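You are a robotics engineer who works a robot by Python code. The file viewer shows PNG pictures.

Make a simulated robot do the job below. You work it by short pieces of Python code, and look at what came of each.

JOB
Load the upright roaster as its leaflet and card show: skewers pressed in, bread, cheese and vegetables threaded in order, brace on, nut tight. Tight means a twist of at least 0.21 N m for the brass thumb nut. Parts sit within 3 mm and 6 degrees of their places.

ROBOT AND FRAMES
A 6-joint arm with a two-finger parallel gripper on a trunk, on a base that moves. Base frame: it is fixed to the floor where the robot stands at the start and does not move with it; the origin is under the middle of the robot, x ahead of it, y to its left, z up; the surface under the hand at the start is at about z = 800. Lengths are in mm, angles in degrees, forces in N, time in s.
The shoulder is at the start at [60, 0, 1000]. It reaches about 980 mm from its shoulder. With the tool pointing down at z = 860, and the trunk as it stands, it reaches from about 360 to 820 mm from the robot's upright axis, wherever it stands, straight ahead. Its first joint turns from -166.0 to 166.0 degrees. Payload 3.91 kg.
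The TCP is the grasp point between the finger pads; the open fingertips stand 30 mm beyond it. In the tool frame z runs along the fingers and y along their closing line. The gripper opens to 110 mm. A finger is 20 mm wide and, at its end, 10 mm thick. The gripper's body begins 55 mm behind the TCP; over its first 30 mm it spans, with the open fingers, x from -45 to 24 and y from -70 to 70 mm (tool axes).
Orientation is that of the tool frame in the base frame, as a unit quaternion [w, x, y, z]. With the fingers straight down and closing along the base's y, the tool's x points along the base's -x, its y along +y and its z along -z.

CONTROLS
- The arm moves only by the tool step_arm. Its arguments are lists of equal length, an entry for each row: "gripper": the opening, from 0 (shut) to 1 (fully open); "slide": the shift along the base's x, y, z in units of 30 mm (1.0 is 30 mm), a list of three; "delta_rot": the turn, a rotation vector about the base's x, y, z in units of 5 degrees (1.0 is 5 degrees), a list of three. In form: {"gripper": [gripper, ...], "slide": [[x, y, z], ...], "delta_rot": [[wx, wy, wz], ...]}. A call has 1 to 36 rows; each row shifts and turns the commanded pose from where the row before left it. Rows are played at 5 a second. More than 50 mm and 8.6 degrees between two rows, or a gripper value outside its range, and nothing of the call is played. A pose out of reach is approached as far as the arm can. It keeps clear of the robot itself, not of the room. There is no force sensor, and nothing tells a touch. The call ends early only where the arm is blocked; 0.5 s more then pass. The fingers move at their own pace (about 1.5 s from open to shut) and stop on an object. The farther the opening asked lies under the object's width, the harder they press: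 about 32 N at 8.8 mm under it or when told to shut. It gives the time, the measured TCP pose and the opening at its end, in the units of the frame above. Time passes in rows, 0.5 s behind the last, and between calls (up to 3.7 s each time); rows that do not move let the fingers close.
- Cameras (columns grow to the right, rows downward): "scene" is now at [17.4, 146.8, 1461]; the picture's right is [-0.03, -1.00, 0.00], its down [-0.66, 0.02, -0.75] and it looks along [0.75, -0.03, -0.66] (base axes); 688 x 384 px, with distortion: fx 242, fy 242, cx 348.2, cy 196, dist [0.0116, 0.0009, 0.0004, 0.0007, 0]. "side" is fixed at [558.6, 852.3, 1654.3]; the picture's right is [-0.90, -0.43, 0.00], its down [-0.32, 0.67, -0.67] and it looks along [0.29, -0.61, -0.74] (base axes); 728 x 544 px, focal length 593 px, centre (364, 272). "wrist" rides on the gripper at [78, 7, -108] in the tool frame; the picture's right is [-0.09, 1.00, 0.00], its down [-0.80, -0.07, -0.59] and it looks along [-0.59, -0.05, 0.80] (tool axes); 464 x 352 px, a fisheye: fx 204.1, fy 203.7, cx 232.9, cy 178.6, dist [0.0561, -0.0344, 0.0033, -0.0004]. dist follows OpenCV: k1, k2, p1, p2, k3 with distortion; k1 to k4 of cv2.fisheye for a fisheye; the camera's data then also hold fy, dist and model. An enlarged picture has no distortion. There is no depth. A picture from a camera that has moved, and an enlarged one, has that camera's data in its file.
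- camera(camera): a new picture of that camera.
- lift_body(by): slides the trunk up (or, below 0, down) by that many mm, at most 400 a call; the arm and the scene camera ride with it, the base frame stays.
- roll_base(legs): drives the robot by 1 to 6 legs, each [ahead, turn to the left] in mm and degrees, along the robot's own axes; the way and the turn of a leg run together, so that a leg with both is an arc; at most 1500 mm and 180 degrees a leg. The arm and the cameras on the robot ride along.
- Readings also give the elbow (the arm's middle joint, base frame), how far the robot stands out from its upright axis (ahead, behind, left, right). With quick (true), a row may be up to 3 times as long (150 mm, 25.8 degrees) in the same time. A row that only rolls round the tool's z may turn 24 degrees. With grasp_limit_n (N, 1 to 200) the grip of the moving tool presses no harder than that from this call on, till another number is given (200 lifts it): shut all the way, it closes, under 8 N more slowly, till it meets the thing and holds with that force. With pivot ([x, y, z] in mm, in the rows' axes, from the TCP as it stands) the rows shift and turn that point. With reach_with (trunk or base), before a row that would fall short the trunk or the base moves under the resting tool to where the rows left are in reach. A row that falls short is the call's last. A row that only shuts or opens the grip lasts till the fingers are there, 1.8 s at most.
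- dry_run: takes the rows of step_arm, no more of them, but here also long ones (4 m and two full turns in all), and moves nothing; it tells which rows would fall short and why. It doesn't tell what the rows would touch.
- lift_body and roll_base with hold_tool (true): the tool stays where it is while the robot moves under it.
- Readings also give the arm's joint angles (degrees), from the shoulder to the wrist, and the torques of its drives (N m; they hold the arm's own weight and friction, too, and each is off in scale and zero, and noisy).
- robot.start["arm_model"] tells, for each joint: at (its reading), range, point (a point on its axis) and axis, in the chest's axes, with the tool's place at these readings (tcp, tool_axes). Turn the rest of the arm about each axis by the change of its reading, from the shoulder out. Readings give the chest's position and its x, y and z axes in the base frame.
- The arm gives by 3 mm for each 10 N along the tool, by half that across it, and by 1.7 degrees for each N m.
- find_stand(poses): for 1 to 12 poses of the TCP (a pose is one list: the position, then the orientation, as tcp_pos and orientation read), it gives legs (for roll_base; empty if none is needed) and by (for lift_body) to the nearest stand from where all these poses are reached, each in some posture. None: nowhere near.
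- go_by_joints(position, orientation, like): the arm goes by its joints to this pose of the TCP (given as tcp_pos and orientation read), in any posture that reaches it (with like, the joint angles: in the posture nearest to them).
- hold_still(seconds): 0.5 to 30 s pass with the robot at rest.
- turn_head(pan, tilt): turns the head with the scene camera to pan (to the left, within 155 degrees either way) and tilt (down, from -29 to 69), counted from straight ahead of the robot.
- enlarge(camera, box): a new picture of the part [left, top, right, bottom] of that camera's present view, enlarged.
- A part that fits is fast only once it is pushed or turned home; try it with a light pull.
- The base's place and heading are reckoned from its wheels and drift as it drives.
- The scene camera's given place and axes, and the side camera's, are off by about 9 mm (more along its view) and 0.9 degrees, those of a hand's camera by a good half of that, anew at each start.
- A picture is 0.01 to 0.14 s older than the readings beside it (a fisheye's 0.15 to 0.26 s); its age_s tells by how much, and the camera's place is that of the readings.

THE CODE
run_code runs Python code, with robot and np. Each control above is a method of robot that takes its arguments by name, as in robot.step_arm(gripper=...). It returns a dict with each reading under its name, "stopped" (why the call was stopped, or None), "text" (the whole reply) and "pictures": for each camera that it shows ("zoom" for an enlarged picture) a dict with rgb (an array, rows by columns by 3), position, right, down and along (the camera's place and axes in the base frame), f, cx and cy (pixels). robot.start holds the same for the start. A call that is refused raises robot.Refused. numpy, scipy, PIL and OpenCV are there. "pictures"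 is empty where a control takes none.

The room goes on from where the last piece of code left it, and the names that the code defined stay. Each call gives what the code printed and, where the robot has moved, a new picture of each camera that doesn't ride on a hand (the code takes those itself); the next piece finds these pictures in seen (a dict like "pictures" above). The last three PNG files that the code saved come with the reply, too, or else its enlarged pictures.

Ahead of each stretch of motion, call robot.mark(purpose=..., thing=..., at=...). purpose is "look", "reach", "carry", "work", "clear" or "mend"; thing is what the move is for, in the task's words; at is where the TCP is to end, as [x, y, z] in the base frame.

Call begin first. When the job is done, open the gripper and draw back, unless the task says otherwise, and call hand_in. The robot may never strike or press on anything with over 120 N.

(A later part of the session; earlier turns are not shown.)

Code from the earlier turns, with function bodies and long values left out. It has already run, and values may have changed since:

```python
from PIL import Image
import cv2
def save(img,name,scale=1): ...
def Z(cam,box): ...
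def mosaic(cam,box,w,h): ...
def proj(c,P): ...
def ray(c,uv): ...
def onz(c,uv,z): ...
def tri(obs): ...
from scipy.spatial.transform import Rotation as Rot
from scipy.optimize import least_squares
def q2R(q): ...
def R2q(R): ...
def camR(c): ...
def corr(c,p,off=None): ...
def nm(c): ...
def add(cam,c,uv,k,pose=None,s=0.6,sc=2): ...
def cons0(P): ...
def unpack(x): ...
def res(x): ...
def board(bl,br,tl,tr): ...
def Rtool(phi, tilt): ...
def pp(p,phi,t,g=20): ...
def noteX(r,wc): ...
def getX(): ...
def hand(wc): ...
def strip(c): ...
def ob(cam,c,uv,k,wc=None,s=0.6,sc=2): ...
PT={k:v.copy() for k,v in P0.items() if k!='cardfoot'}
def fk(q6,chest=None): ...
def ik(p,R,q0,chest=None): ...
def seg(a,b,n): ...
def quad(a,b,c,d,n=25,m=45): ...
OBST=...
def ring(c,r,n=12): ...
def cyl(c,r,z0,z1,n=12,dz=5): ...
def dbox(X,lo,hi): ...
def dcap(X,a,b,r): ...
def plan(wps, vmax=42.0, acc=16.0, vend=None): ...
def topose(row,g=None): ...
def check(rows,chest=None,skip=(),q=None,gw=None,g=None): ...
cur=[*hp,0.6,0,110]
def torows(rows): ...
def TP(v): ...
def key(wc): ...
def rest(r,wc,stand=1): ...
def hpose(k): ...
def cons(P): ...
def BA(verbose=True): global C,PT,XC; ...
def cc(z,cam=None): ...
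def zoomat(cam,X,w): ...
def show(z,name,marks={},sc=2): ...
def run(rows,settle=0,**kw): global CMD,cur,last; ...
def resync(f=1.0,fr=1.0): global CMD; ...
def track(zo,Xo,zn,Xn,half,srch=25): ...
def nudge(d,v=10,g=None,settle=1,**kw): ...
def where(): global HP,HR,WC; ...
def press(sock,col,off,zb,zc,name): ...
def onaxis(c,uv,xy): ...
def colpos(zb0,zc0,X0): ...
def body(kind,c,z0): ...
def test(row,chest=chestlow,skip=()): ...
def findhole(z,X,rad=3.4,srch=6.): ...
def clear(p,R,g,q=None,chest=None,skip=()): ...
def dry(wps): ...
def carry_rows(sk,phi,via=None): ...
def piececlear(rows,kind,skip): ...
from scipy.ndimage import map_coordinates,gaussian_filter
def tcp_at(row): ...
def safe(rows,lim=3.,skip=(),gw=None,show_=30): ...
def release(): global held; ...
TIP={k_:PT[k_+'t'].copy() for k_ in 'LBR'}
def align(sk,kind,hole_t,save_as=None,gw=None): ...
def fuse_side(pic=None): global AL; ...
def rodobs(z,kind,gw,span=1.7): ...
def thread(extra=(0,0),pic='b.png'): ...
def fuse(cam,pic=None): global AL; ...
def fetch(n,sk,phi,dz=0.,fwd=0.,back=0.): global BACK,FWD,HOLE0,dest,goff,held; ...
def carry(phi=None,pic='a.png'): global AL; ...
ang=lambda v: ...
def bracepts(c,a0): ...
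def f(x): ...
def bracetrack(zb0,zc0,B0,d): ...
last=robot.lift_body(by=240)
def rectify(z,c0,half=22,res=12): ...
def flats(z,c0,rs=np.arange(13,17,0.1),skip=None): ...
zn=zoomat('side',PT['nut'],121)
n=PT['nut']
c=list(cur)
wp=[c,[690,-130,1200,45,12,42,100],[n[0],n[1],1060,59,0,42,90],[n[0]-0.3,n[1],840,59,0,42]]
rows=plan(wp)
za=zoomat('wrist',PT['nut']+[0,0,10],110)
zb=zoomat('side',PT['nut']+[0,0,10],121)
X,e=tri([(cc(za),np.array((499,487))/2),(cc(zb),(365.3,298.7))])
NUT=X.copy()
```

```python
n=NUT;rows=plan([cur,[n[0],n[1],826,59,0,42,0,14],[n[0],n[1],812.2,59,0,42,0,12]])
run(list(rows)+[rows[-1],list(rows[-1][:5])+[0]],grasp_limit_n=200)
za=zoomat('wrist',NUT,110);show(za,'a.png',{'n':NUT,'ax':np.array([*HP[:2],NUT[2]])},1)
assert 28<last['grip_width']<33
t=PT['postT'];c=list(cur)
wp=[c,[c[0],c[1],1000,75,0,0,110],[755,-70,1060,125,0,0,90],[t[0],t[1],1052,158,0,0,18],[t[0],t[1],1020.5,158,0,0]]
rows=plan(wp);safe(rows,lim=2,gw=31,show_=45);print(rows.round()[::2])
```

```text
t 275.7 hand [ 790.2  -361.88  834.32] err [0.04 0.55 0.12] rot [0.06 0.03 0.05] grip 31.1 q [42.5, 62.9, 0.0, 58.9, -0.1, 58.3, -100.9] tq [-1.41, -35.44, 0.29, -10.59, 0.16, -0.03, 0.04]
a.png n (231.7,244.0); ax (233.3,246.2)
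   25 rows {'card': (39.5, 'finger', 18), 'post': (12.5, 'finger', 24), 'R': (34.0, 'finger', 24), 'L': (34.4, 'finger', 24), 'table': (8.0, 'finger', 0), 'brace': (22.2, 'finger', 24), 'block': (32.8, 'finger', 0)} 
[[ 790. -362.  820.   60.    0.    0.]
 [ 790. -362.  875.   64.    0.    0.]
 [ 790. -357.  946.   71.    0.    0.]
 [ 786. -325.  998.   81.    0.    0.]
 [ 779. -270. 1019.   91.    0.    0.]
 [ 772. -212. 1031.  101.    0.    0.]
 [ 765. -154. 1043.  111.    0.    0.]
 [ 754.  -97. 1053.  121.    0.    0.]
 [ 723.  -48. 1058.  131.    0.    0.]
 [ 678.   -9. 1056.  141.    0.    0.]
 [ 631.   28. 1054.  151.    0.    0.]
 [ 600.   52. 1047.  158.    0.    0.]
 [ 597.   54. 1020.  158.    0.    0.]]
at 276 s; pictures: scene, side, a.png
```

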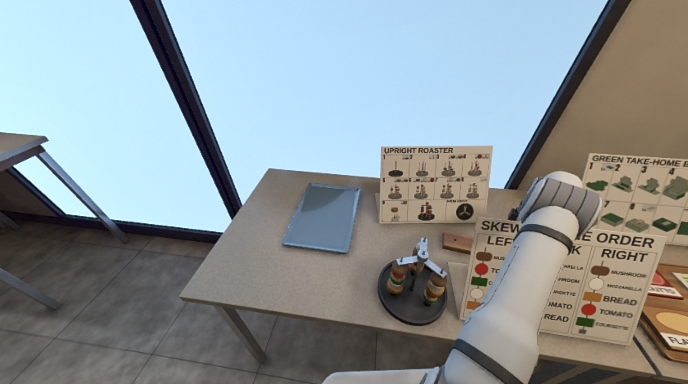

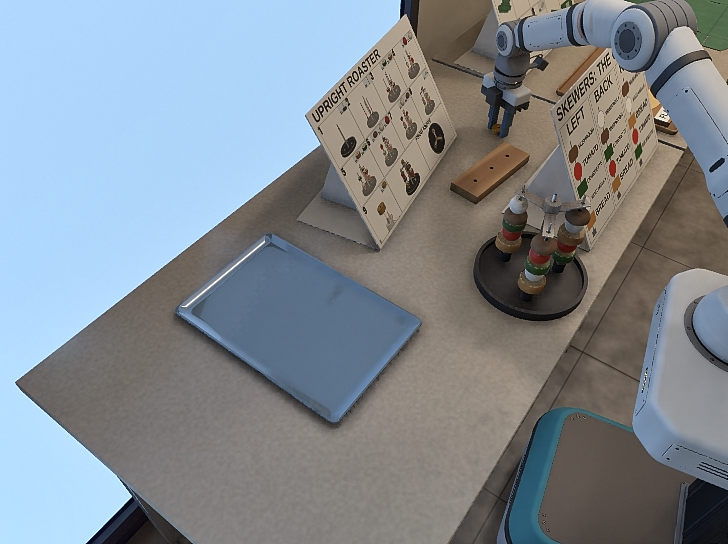

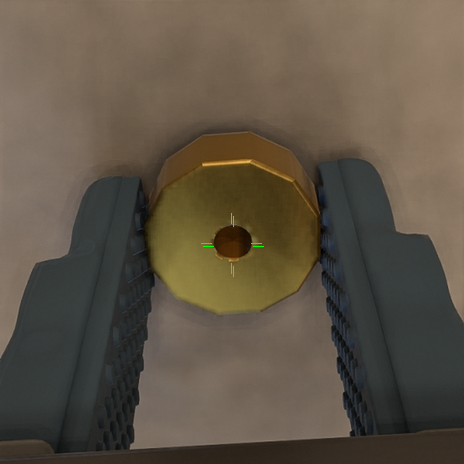

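```python
NT=HR.T@(NUT-HP);print(NT)
robot.mark(purpose='carry',thing='brass thumb nut onto the post',at=tcp_at([t[0],t[1],1014,158,0]))
run(rows,settle=2)
mk={'n':TP(NT),'postT':PT['postT'],'Lt':TIP['L'],'Bt':TIP['B'],'Rt':TIP['R']}
za=zoomat('wrist',TP(NT)-[0,0,10],190);show(za,'a.png',mk,2)
zb=zoomat('side',PT['postT']+[0,0,10],121);show(zb,'b.png',mk,2)
zc=zoomat('scene',PT['postT']+[0,0,10],115);show(zc,'c.png',mk,2)
```

```text
[ 0.5  -0.26 18.85]
t 281.2 hand [ 597.45   54.24 1042.62] err [0.11 0.28 0.12] rot [-0.03 -0.13  0.13] grip 31.1 q [10.1, -1.5, 0.0, 131.1, -0.1, 50.2, -167.6] tq [-1.39, -11.94, 0.4, -9.57, 0.2, -0.07, 0.05]
a.png n (459.4,534.2); postT (462.1,487.5); Lt (261.1,598.4); Bt (424.4,138.6); Rt (698.0,558.8)
b.png n (747.3,500.6); postT (717.4,609.8); Lt (663.2,956.2); Bt (347.5,474.1); Rt (1081.9,610.7)
c.png n (703.8,365.1); postT (687.6,423.0); Lt (425.5,499.7); Bt (701.1,258.0); Rt (910.1,631.2)
at 281 s; pictures: scene, side, a.png, b.png, c.png
```

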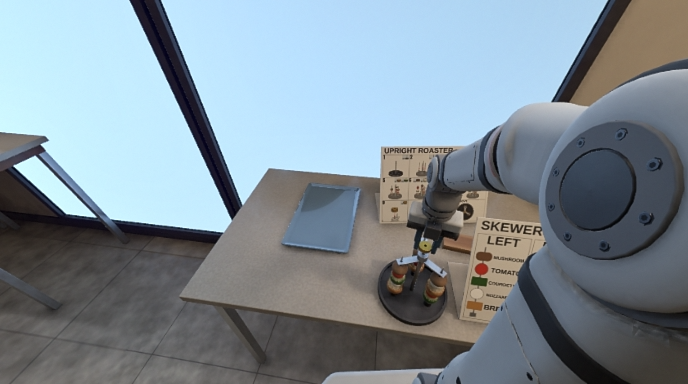

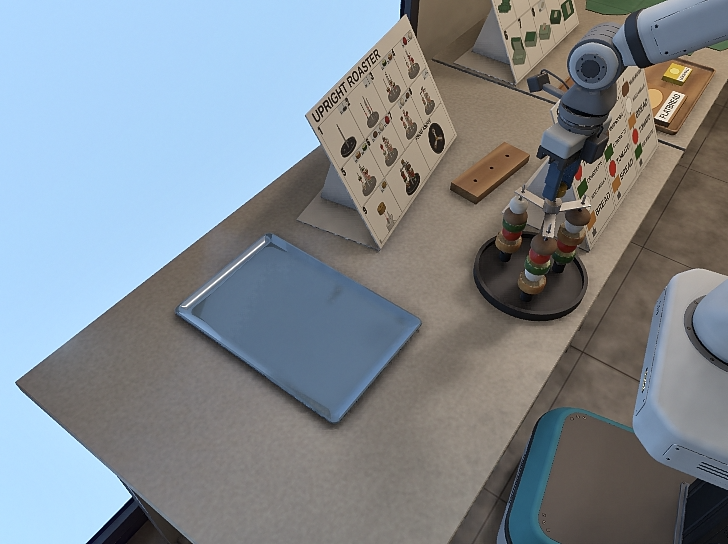

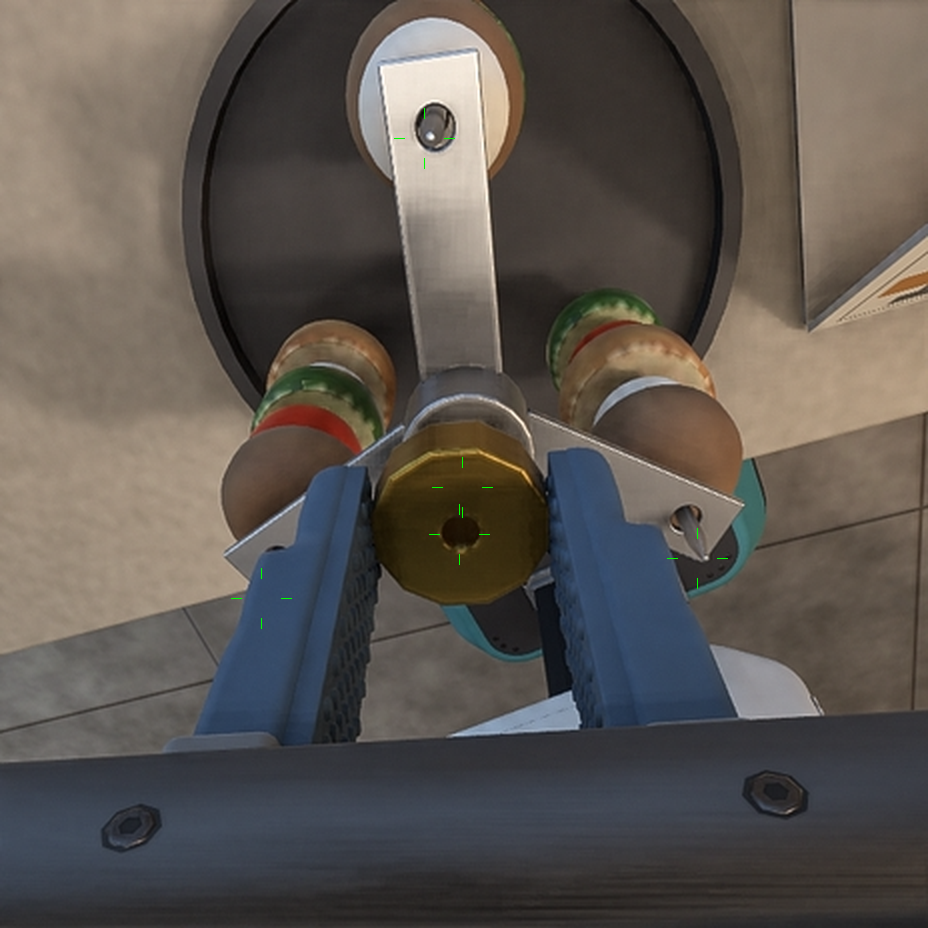

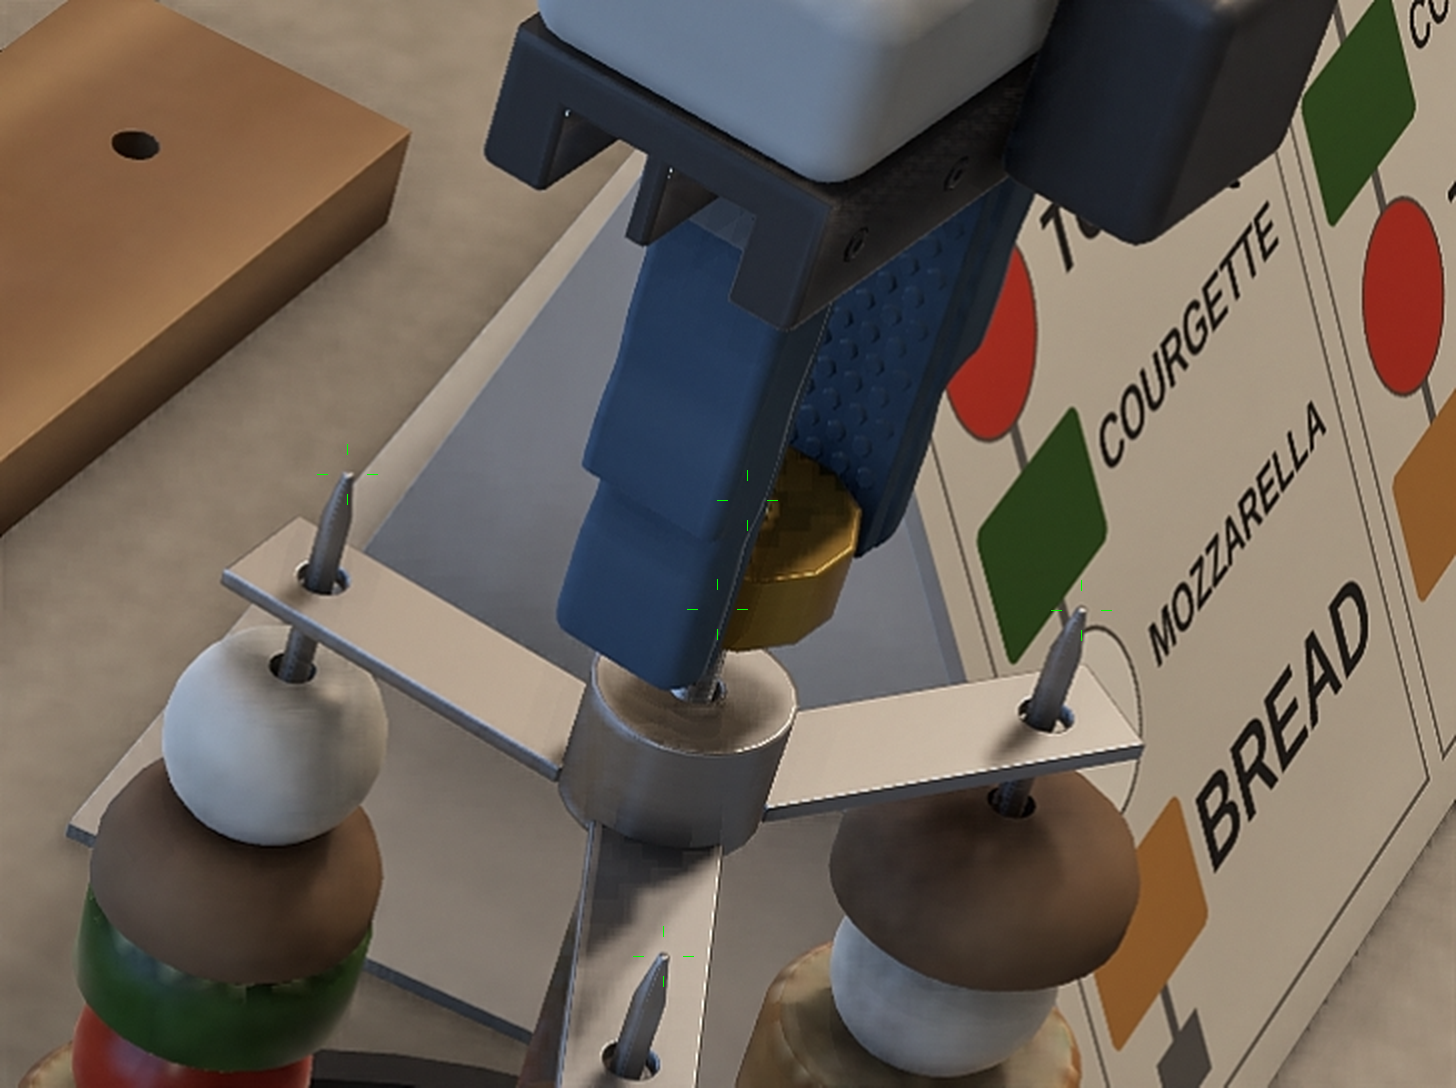

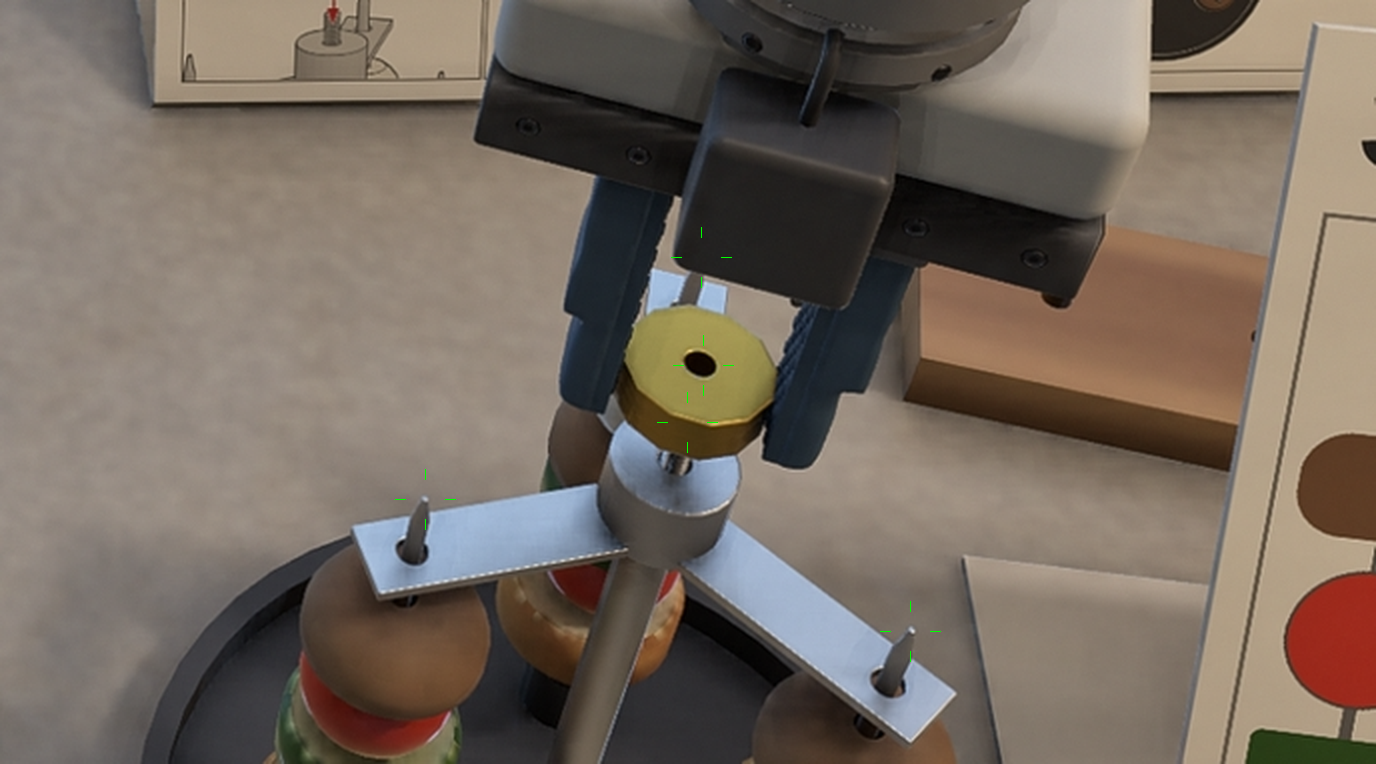

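```python
cb_,cc_,cw_=cc(zb),cc(zc),cc(za)
bs={k_:PT[k_]*[-1,1,1] for k_ in['sc1+','sc2+','sc2-','sc1-']}
for k_,v in bs.items(): print(k_,proj(cb_,TP(v))*2,proj(cc_,TP(v))*2)
def f(x):
    dR=Rot.from_rotvec(np.radians(x[3:6])).as_matrix();T=lambda v:HP+x[:3]+dR@HR@v;nt=NT+x[6:9];r=[]
    inv=lambda X:HP+dR.T@(X-HP-x[:3])
    r+=list((proj(cw_,TP(nt))-np.array((460.5,532.5))/2)/0.5)
    for k_,uv in dict(B=(430.5,136),R=(705,557)).items(): r+=list((proj(cw_,inv(TIP[k_]))-np.array(uv)/2)/0.6)
    r+=list((proj(cc_,T(nt))+x[9:11]-np.array((700,364))/2)/0.4)
    for k_,uv in dict(L=(425,498.5),R=(911,630)).items(): r+=list((proj(cc_,TIP[k_])+x[9:11]-np.array(uv)/2)/0.5)
    for k_,uv in {'sc1-':(528,126),'sc2-':(638,156),'sc2+':(916,228),'sc1+':(1034,258)}.items(): r+=list((proj(cc_,T(bs[k_]))+x[9:11]-np.array(uv)/2)/0.8)
    for k_,uv in {'sc1-':(856,245),'sc2-':(957,174)}.items(): r+=list((proj(cb_,T(bs[k_]))+x[11:13]-np.array(uv)/2)/0.8)
    for k_,uv in dict(B=(348.5,474),R=(1083,609.5),L=(665,956)).items(): r+=list((proj(cb_,TIP[k_])+x[11:13]-np.array(uv)/2)/0.5)
    return np.concatenate([r,x[:3]/0.8,x[3:6]/0.2,x[6:9]/[0.5,0.3,0.7],x[9:13]/0.7])
s=least_squares(f,np.zeros(13));x=s.x;print(s.cost,x)
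NW=HP+x[:3]+Rot.from_rotvec(np.radians(x[3:6])).as_matrix()@HR@(NT+x[6:9]);print('nut top',NW,NW-PT['postT'],'in hand',NT+x[6:9],'tcp',HP+x[:3]-PT['postT'])
```

```text
sc1+ [1293.8   -72.18] [1041.81  255.76]
sc2+ [1200.53   -6.6 ] [923.49 224.87]
sc2- [965.82 159.16] [645.63 152.72]
sc1- [865.32 229.72] [535.22 123.86]
10.763140147112043 [ 0.12  1.22 -1.35 -0.07  0.17 -0.13  0.63  0.22 -0.59  0.44 -0.47  0.44 -0.1 ]
nut top [ 598.62   55.05 1023.01] [ 1.28  1.09 18.4 ] in hand [ 1.13 -0.04 18.26] tcp [ 0.23  1.51 36.66]
at 281 s; pictures: none, as the robot has not moved
```

```python
robot.mark(purpose='work',thing='start the brass thumb nut on the post',at=tcp_at([597.3,54,1012,158,0]))
d=np.array([-1.15,-1.0,-3.0]);zb0,zc0,za0=zb,zc,za;HP0,HR0=HP+x[:3],HR.copy();X0=x.copy()
nudge(d,v=5,settle=1)
def handtrack(zb0,zc0,P0,d):
    zb1=zoomat('side',PT['postT']+[0,0,10],121);zc1=zoomat('scene',PT['postT']+[0,0,10],115)
    ub,mb=track(zb0,P0,zb1,P0+d,22,12);uc,mc=track(zc0,P0,zc1,P0+d,22,12)
    X,e=tri([(cc(zb1),ub),(cc(zc1),uc)]);print('moved',X-P0,e,round(mb,2),round(mc,2));return X-P0,zb1,zc1
dd,zb1,zc1=handtrack(zb0,zc0,NW+[-6,0,0],d);N1=NW+dd;print('nut top - post top',N1-PT['postT'])
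```

```text
t 281.8 hand [ 596.25   53.18 1039.41] err [ 0.06  0.22 -0.09] rot [-0.03 -0.13  0.13] grip 31.1 q [10.3, -1.3, 0.0, 131.5, -0.1, 49.6, -167.8] tq [-1.72, -11.33, 0.4, -9.56, -0.01, -0.13, 0.11]
moved [-1.08 -0.95 -2.66] [0.03 0.03] 0.96 0.99
nut top - post top [ 0.2   0.15 15.74]
at 282 s; pictures: scene, side, 740_zoom.png, 742_zoom.png
```

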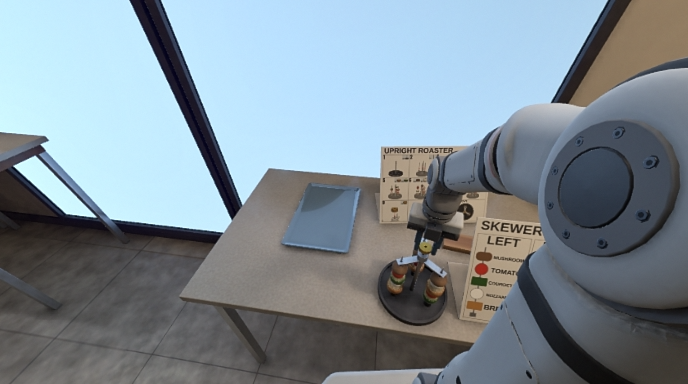

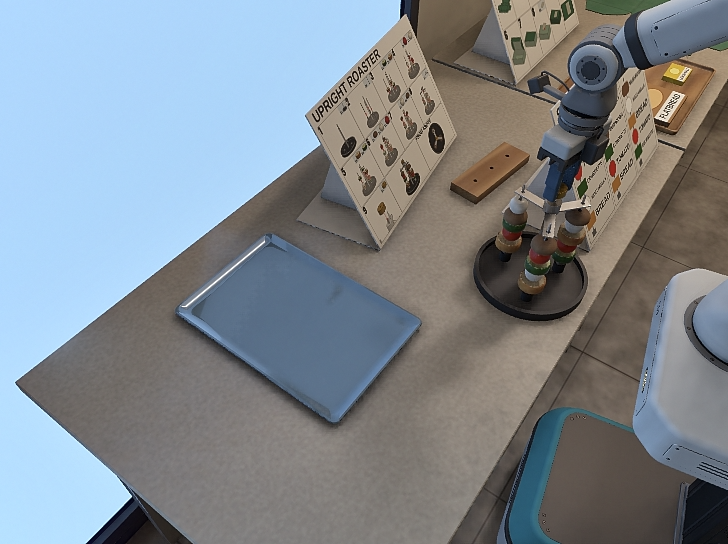

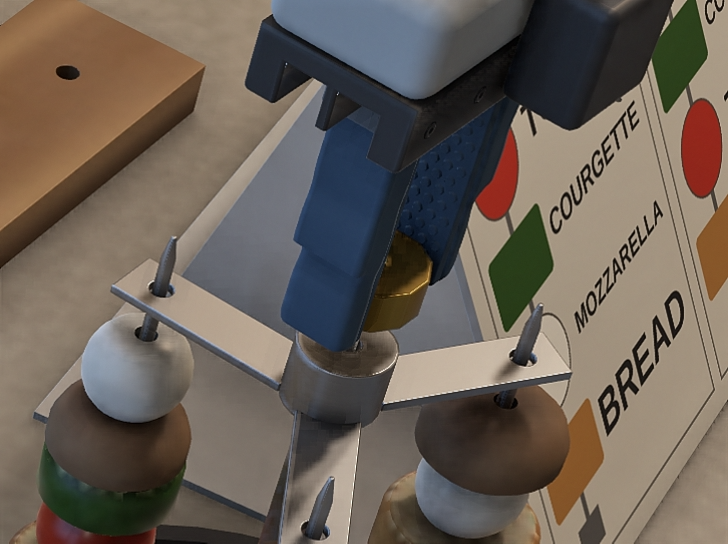

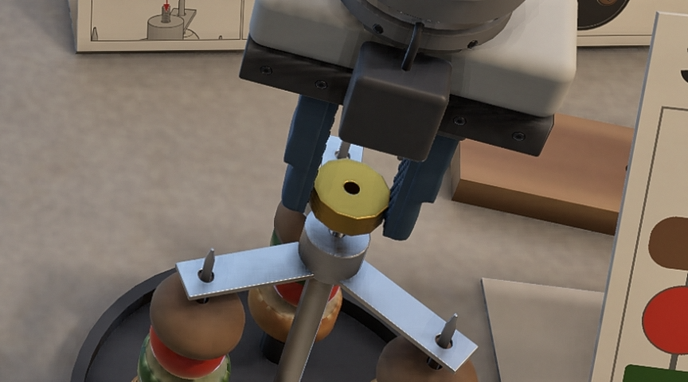

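```python
d=np.array([-0.1,-0.1,-5.5]);nudge(d,v=4,settle=1)
dd2,zb2,zc2=handtrack(zb1,zc1,N1+[-6,0,0],d*0.7);N2=N1+dd2;print('nut top - post top',N2-PT['postT'])
save(np.zeros((8,8,3)),'a.png')
```

```text
t 282.5 hand [ 596.69   53.2  1033.94] err [ 0.6   0.34 -0.06] rot [-0.03 -0.13  0.13] grip 31.1 q [10.3, -0.8, 0.0, 131.9, -0.1, 48.7, -167.8] tq [-1.6, -11.6, 0.36, -9.48, 0.17, -0.12, 0.08]
moved [ 0.21  0.07 -5.41] [0.03 0.03] 0.96 0.99
nut top - post top [ 0.41  0.22 10.33]
at 283 s; pictures: scene, side, a.png
```

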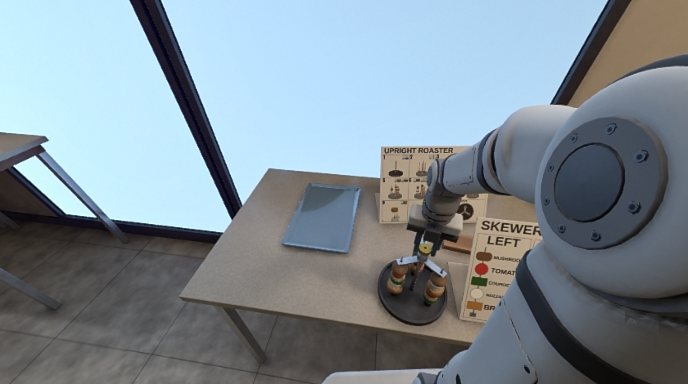

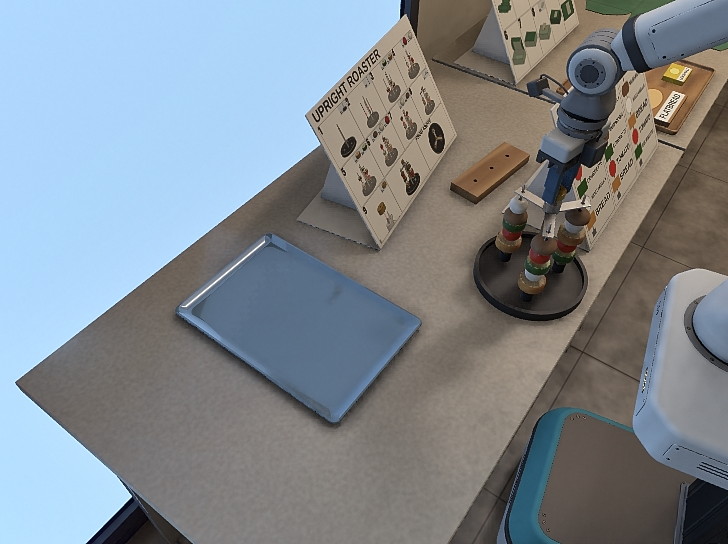

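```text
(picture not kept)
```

```python
import inspect
zb=zoomat('side',PT['postT']+[0,0,10],121);zc=zoomat('scene',PT['postT']+[0,0,10],115)
zw=zoomat('wrist',PT['postT']+[0,0,5],110)
show(zb,'a.png',{},1);show(zc,'b.png',{},1);show(zw,'c.png',{},2)
```

```text
a.png 
b.png 
c.png
at 283 s; pictures: a.png, b.png, c.png
```

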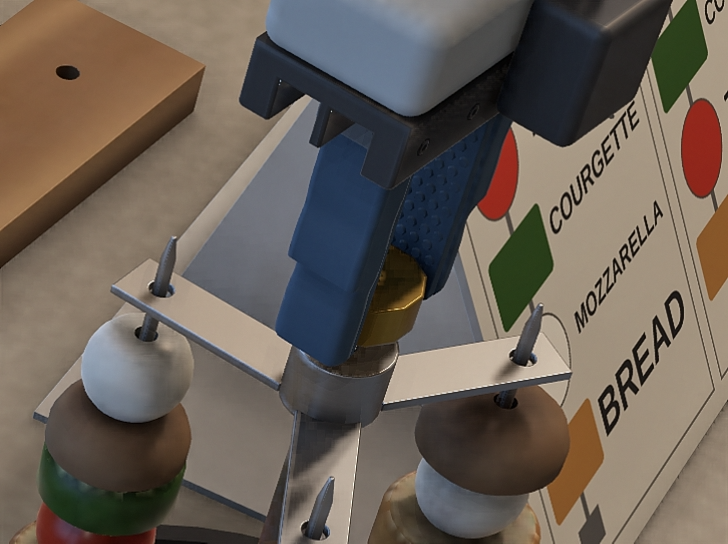

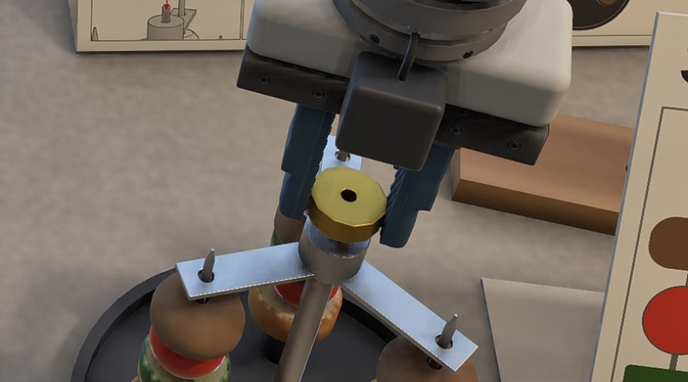

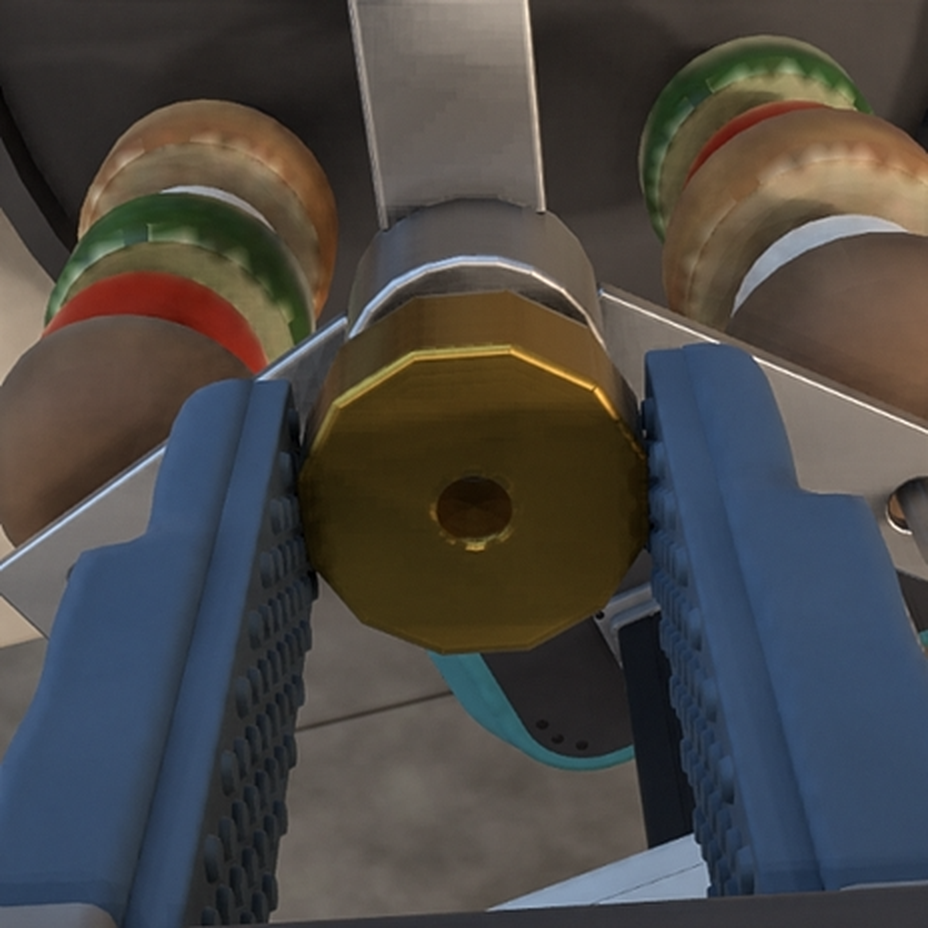

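```python
c=robot.camera(camera='scene')['pictures']['scene']
Image.fromarray(c['rgb']).resize((1376,768),Image.LANCZOS).save('a.png')
c2=robot.camera(camera='side')['pictures']['side']
Image.fromarray(c2['rgb']).resize((1456,1088),Image.LANCZOS).save('b.png')
```

```text
at 283 s; pictures: a.png, b.png
```

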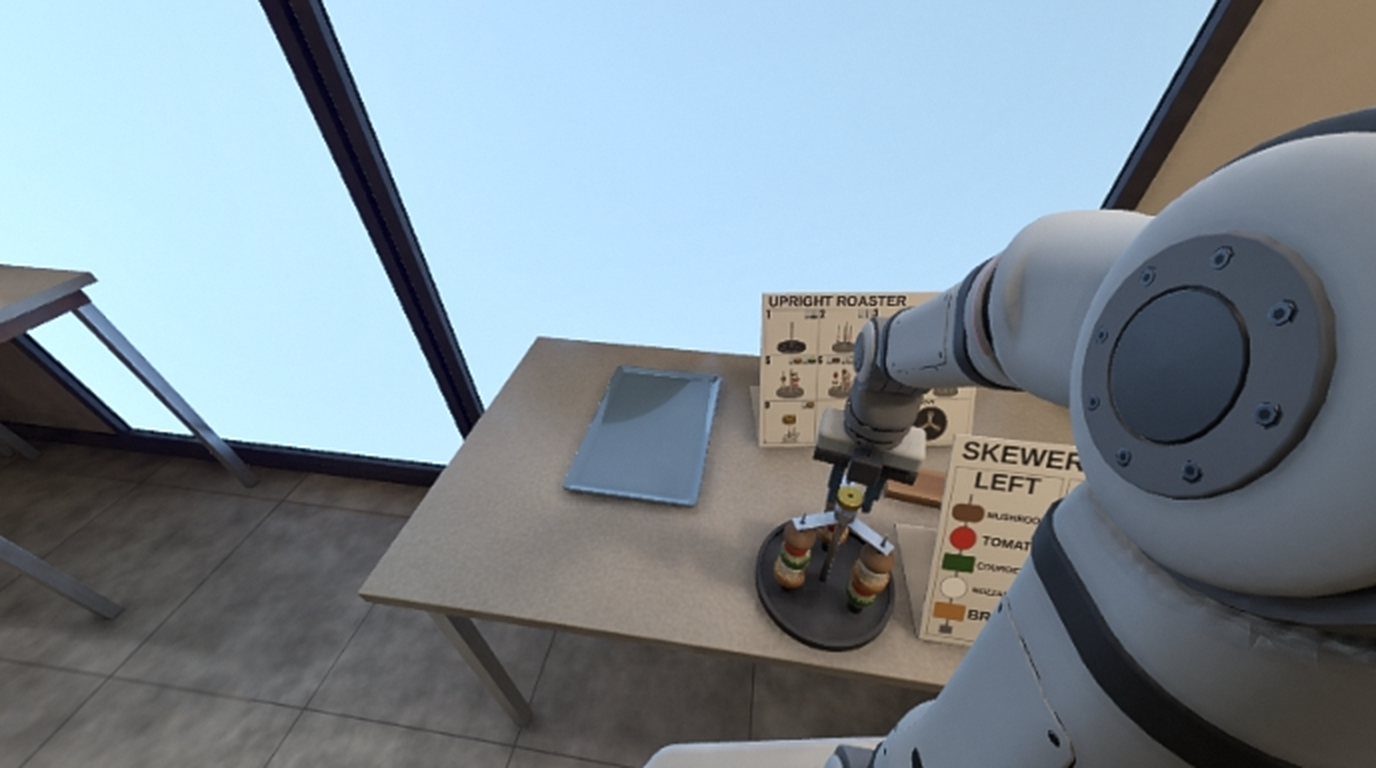

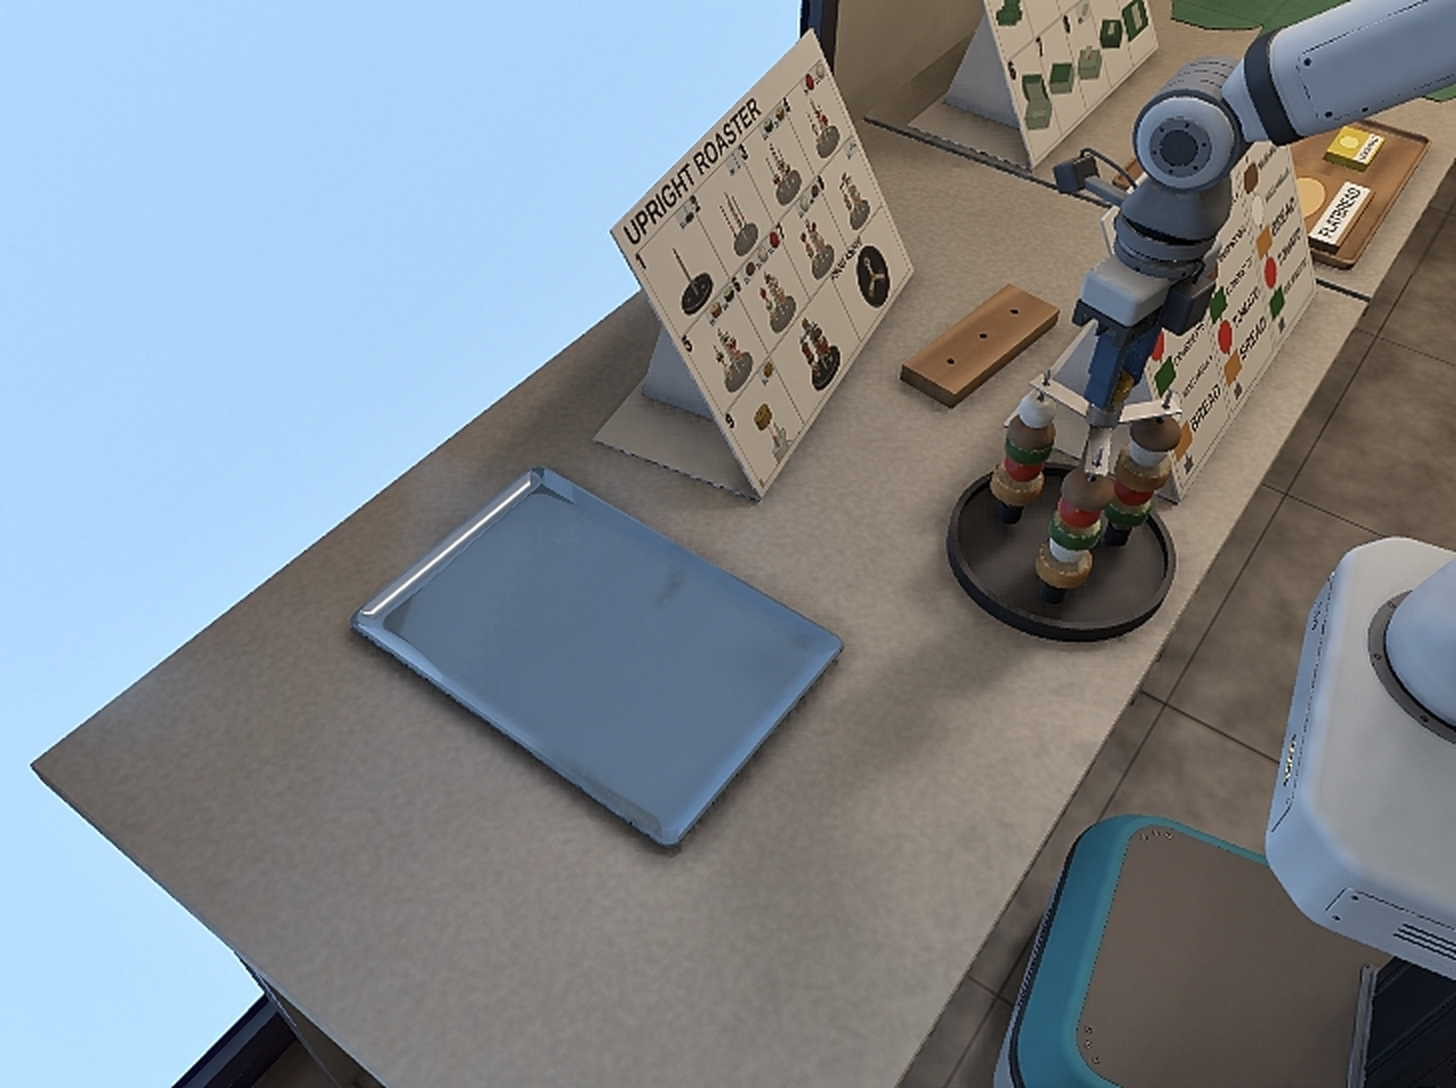

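```python
z=robot.enlarge(camera='scene',box=[372,192,432,228])['pictures']['zoom'];Image.fromarray(z['rgb']).resize((z['rgb'].shape[1]*2,z['rgb'].shape[0]*2),Image.LANCZOS).save('a.png')
z=robot.enlarge(camera='side',box=[350,150,470,250])['pictures']['zoom'];Image.fromarray(z['rgb']).resize((z['rgb'].shape[1]*2,z['rgb'].shape[0]*2),Image.LANCZOS).save('b.png')
```

```text
at 283 s; pictures: a.png, b.png
```

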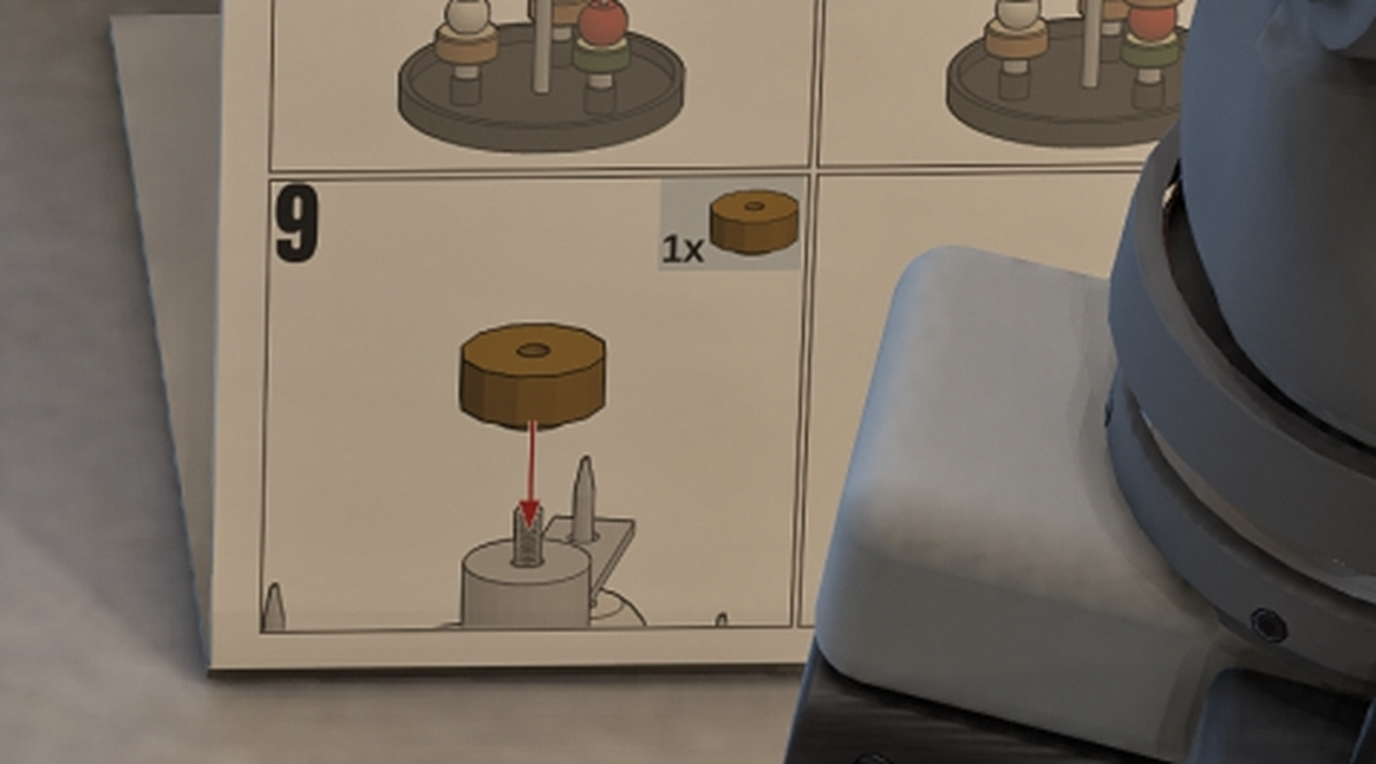

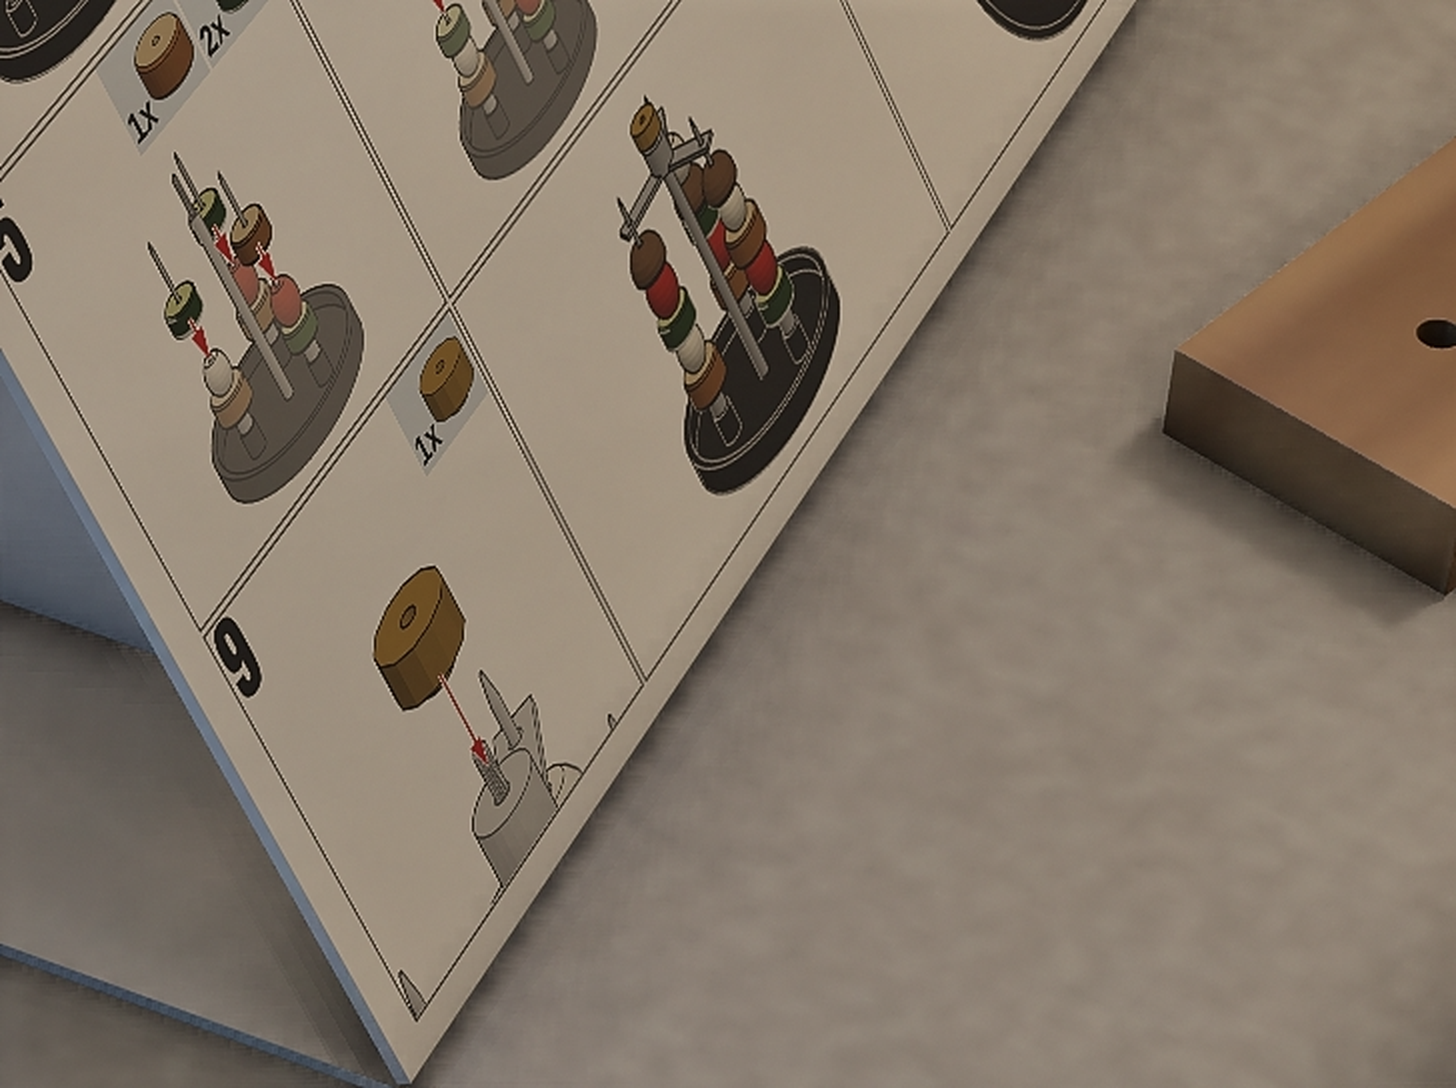

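```python
zb2=zoomat('side',PT['postT']+[0,0,10],121);zc2=zoomat('scene',PT['postT']+[0,0,10],115)
robot.mark(purpose='carry',thing='brass thumb nut',at=[596.0,52.8,1030.0])
nudge(np.array([-0.15,-0.1,-4.0]),v=3,settle=2)
d,zb3,zc3=handtrack(zb2,zc2,N2,np.array([0,0,-3.]))
N3=N2+d;print(N3,N3-PT['postT'])
zw3=zoomat('wrist',PT['postT']+[0,0,5],110)
show(zb3,'a.png',{},1);show(zc3,'b.png',{},1);show(zw3,'c.png',{},2)
```

```text
t 283.4 hand [ 595.78   53.25 1030.12] err [-0.16  0.49  0.12] rot [-0.03 -0.13  0.06] grip 31.1 q [10.3, -0.4, 0.0, 132.3, -0.1, 48.0, -167.8] tq [-1.75, -11.74, 0.37, -10.44, 0.08, -0.16, 0.09]
moved [-0.55  0.14 -4.14] [0.1 0.1] 0.95 0.98
[ 597.19   54.31 1010.8 ] [-0.15  0.35  6.19]
a.png 
b.png 
c.png
at 283 s; pictures: scene, side, a.png, b.png, c.png
```

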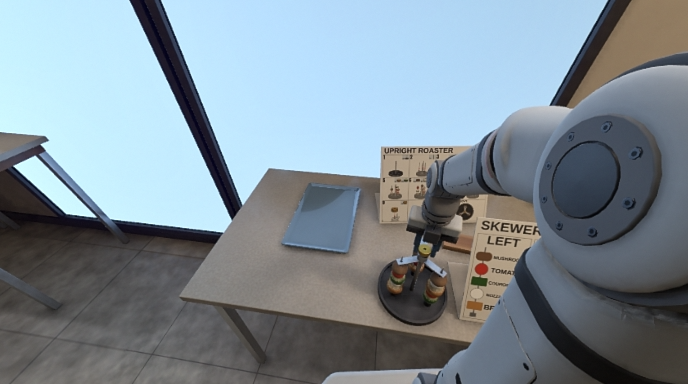

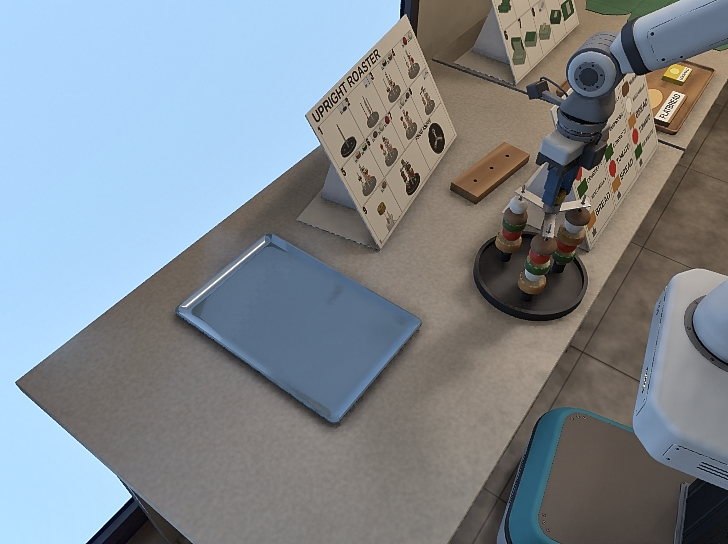

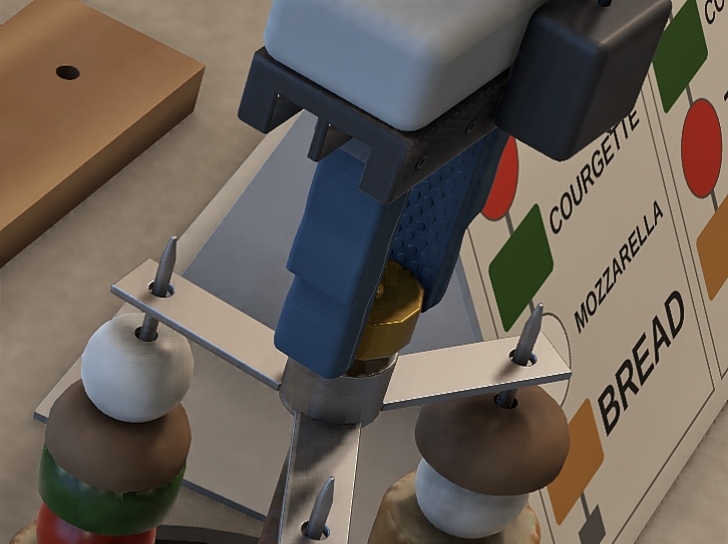

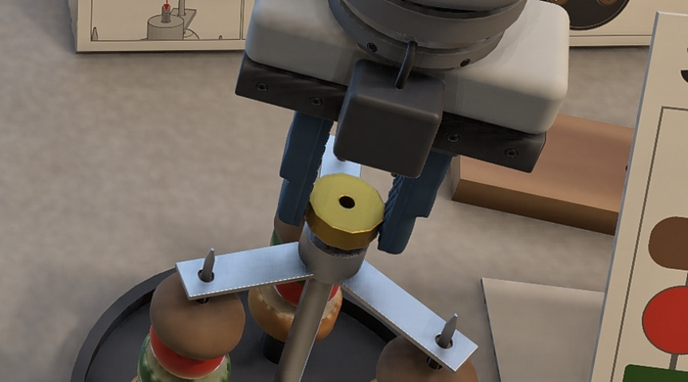

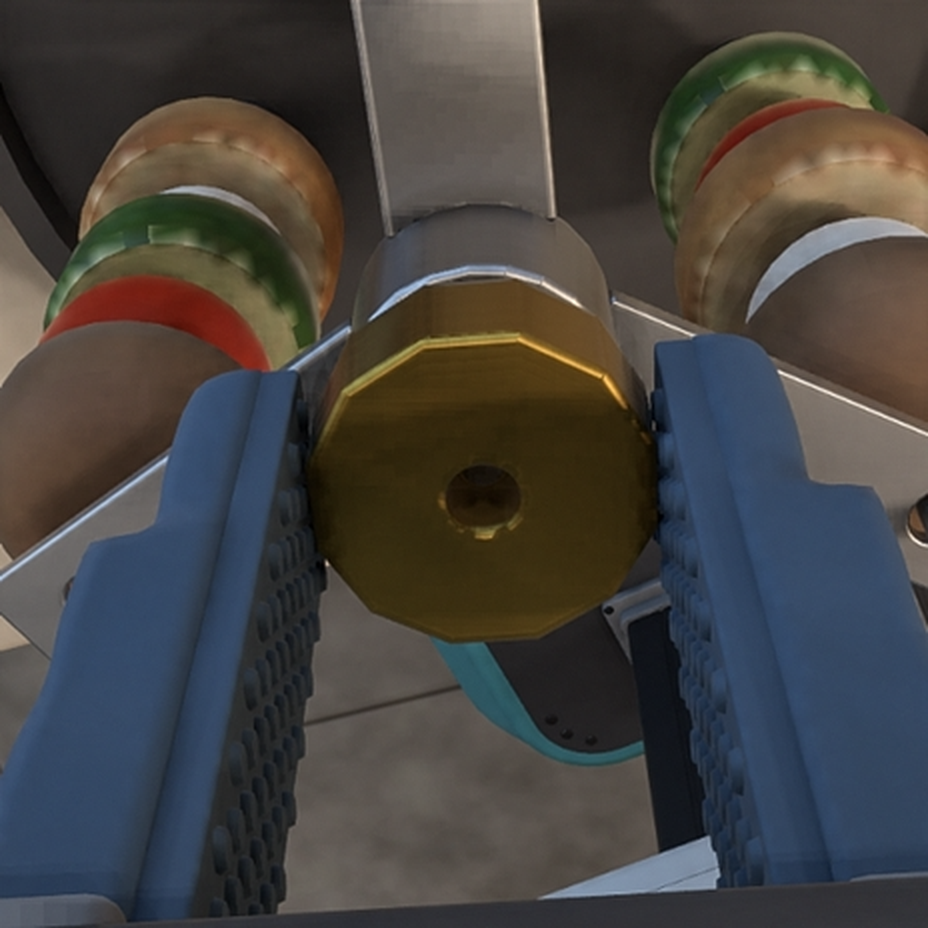

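```python
robot.mark(purpose='carry',thing='brass thumb nut',at=[596.0,52.5,1025.5])
nudge(np.array([0.1,-0.25,-4.5]),v=3,settle=2)
d,zb4,zc4=handtrack(zb3,zc3,N3,np.array([0,0,-3.]))
N4=N3+d;print(N4,N4-PT['postT'])
zw4=zoomat('wrist',PT['postT']+[0,0,5],110)
show(zb4,'a.png',{},1);show(zc4,'b.png',{},1);show(zw4,'c.png',{},2)
```

```text
t 284.3 hand [ 595.3   54.4 1030.4] err [-0.74  1.9   4.9 ] rot [-0.18 -0.32  0.21] grip 31.1 q [10.3, -0.4, 0.0, 132.2, -0.1, 47.9, -167.8] tq [-1.85, -7.42, 0.37, -5.47, 0.18, -0.23, 0.07]
moved [-0.03 -0.06 -0.13] [0.01 0.01] 0.96 0.99
[ 597.16   54.24 1010.67] [-0.18  0.29  6.06]
a.png 
b.png 
c.png
at 284 s; pictures: scene, side, a.png, b.png, c.png
```

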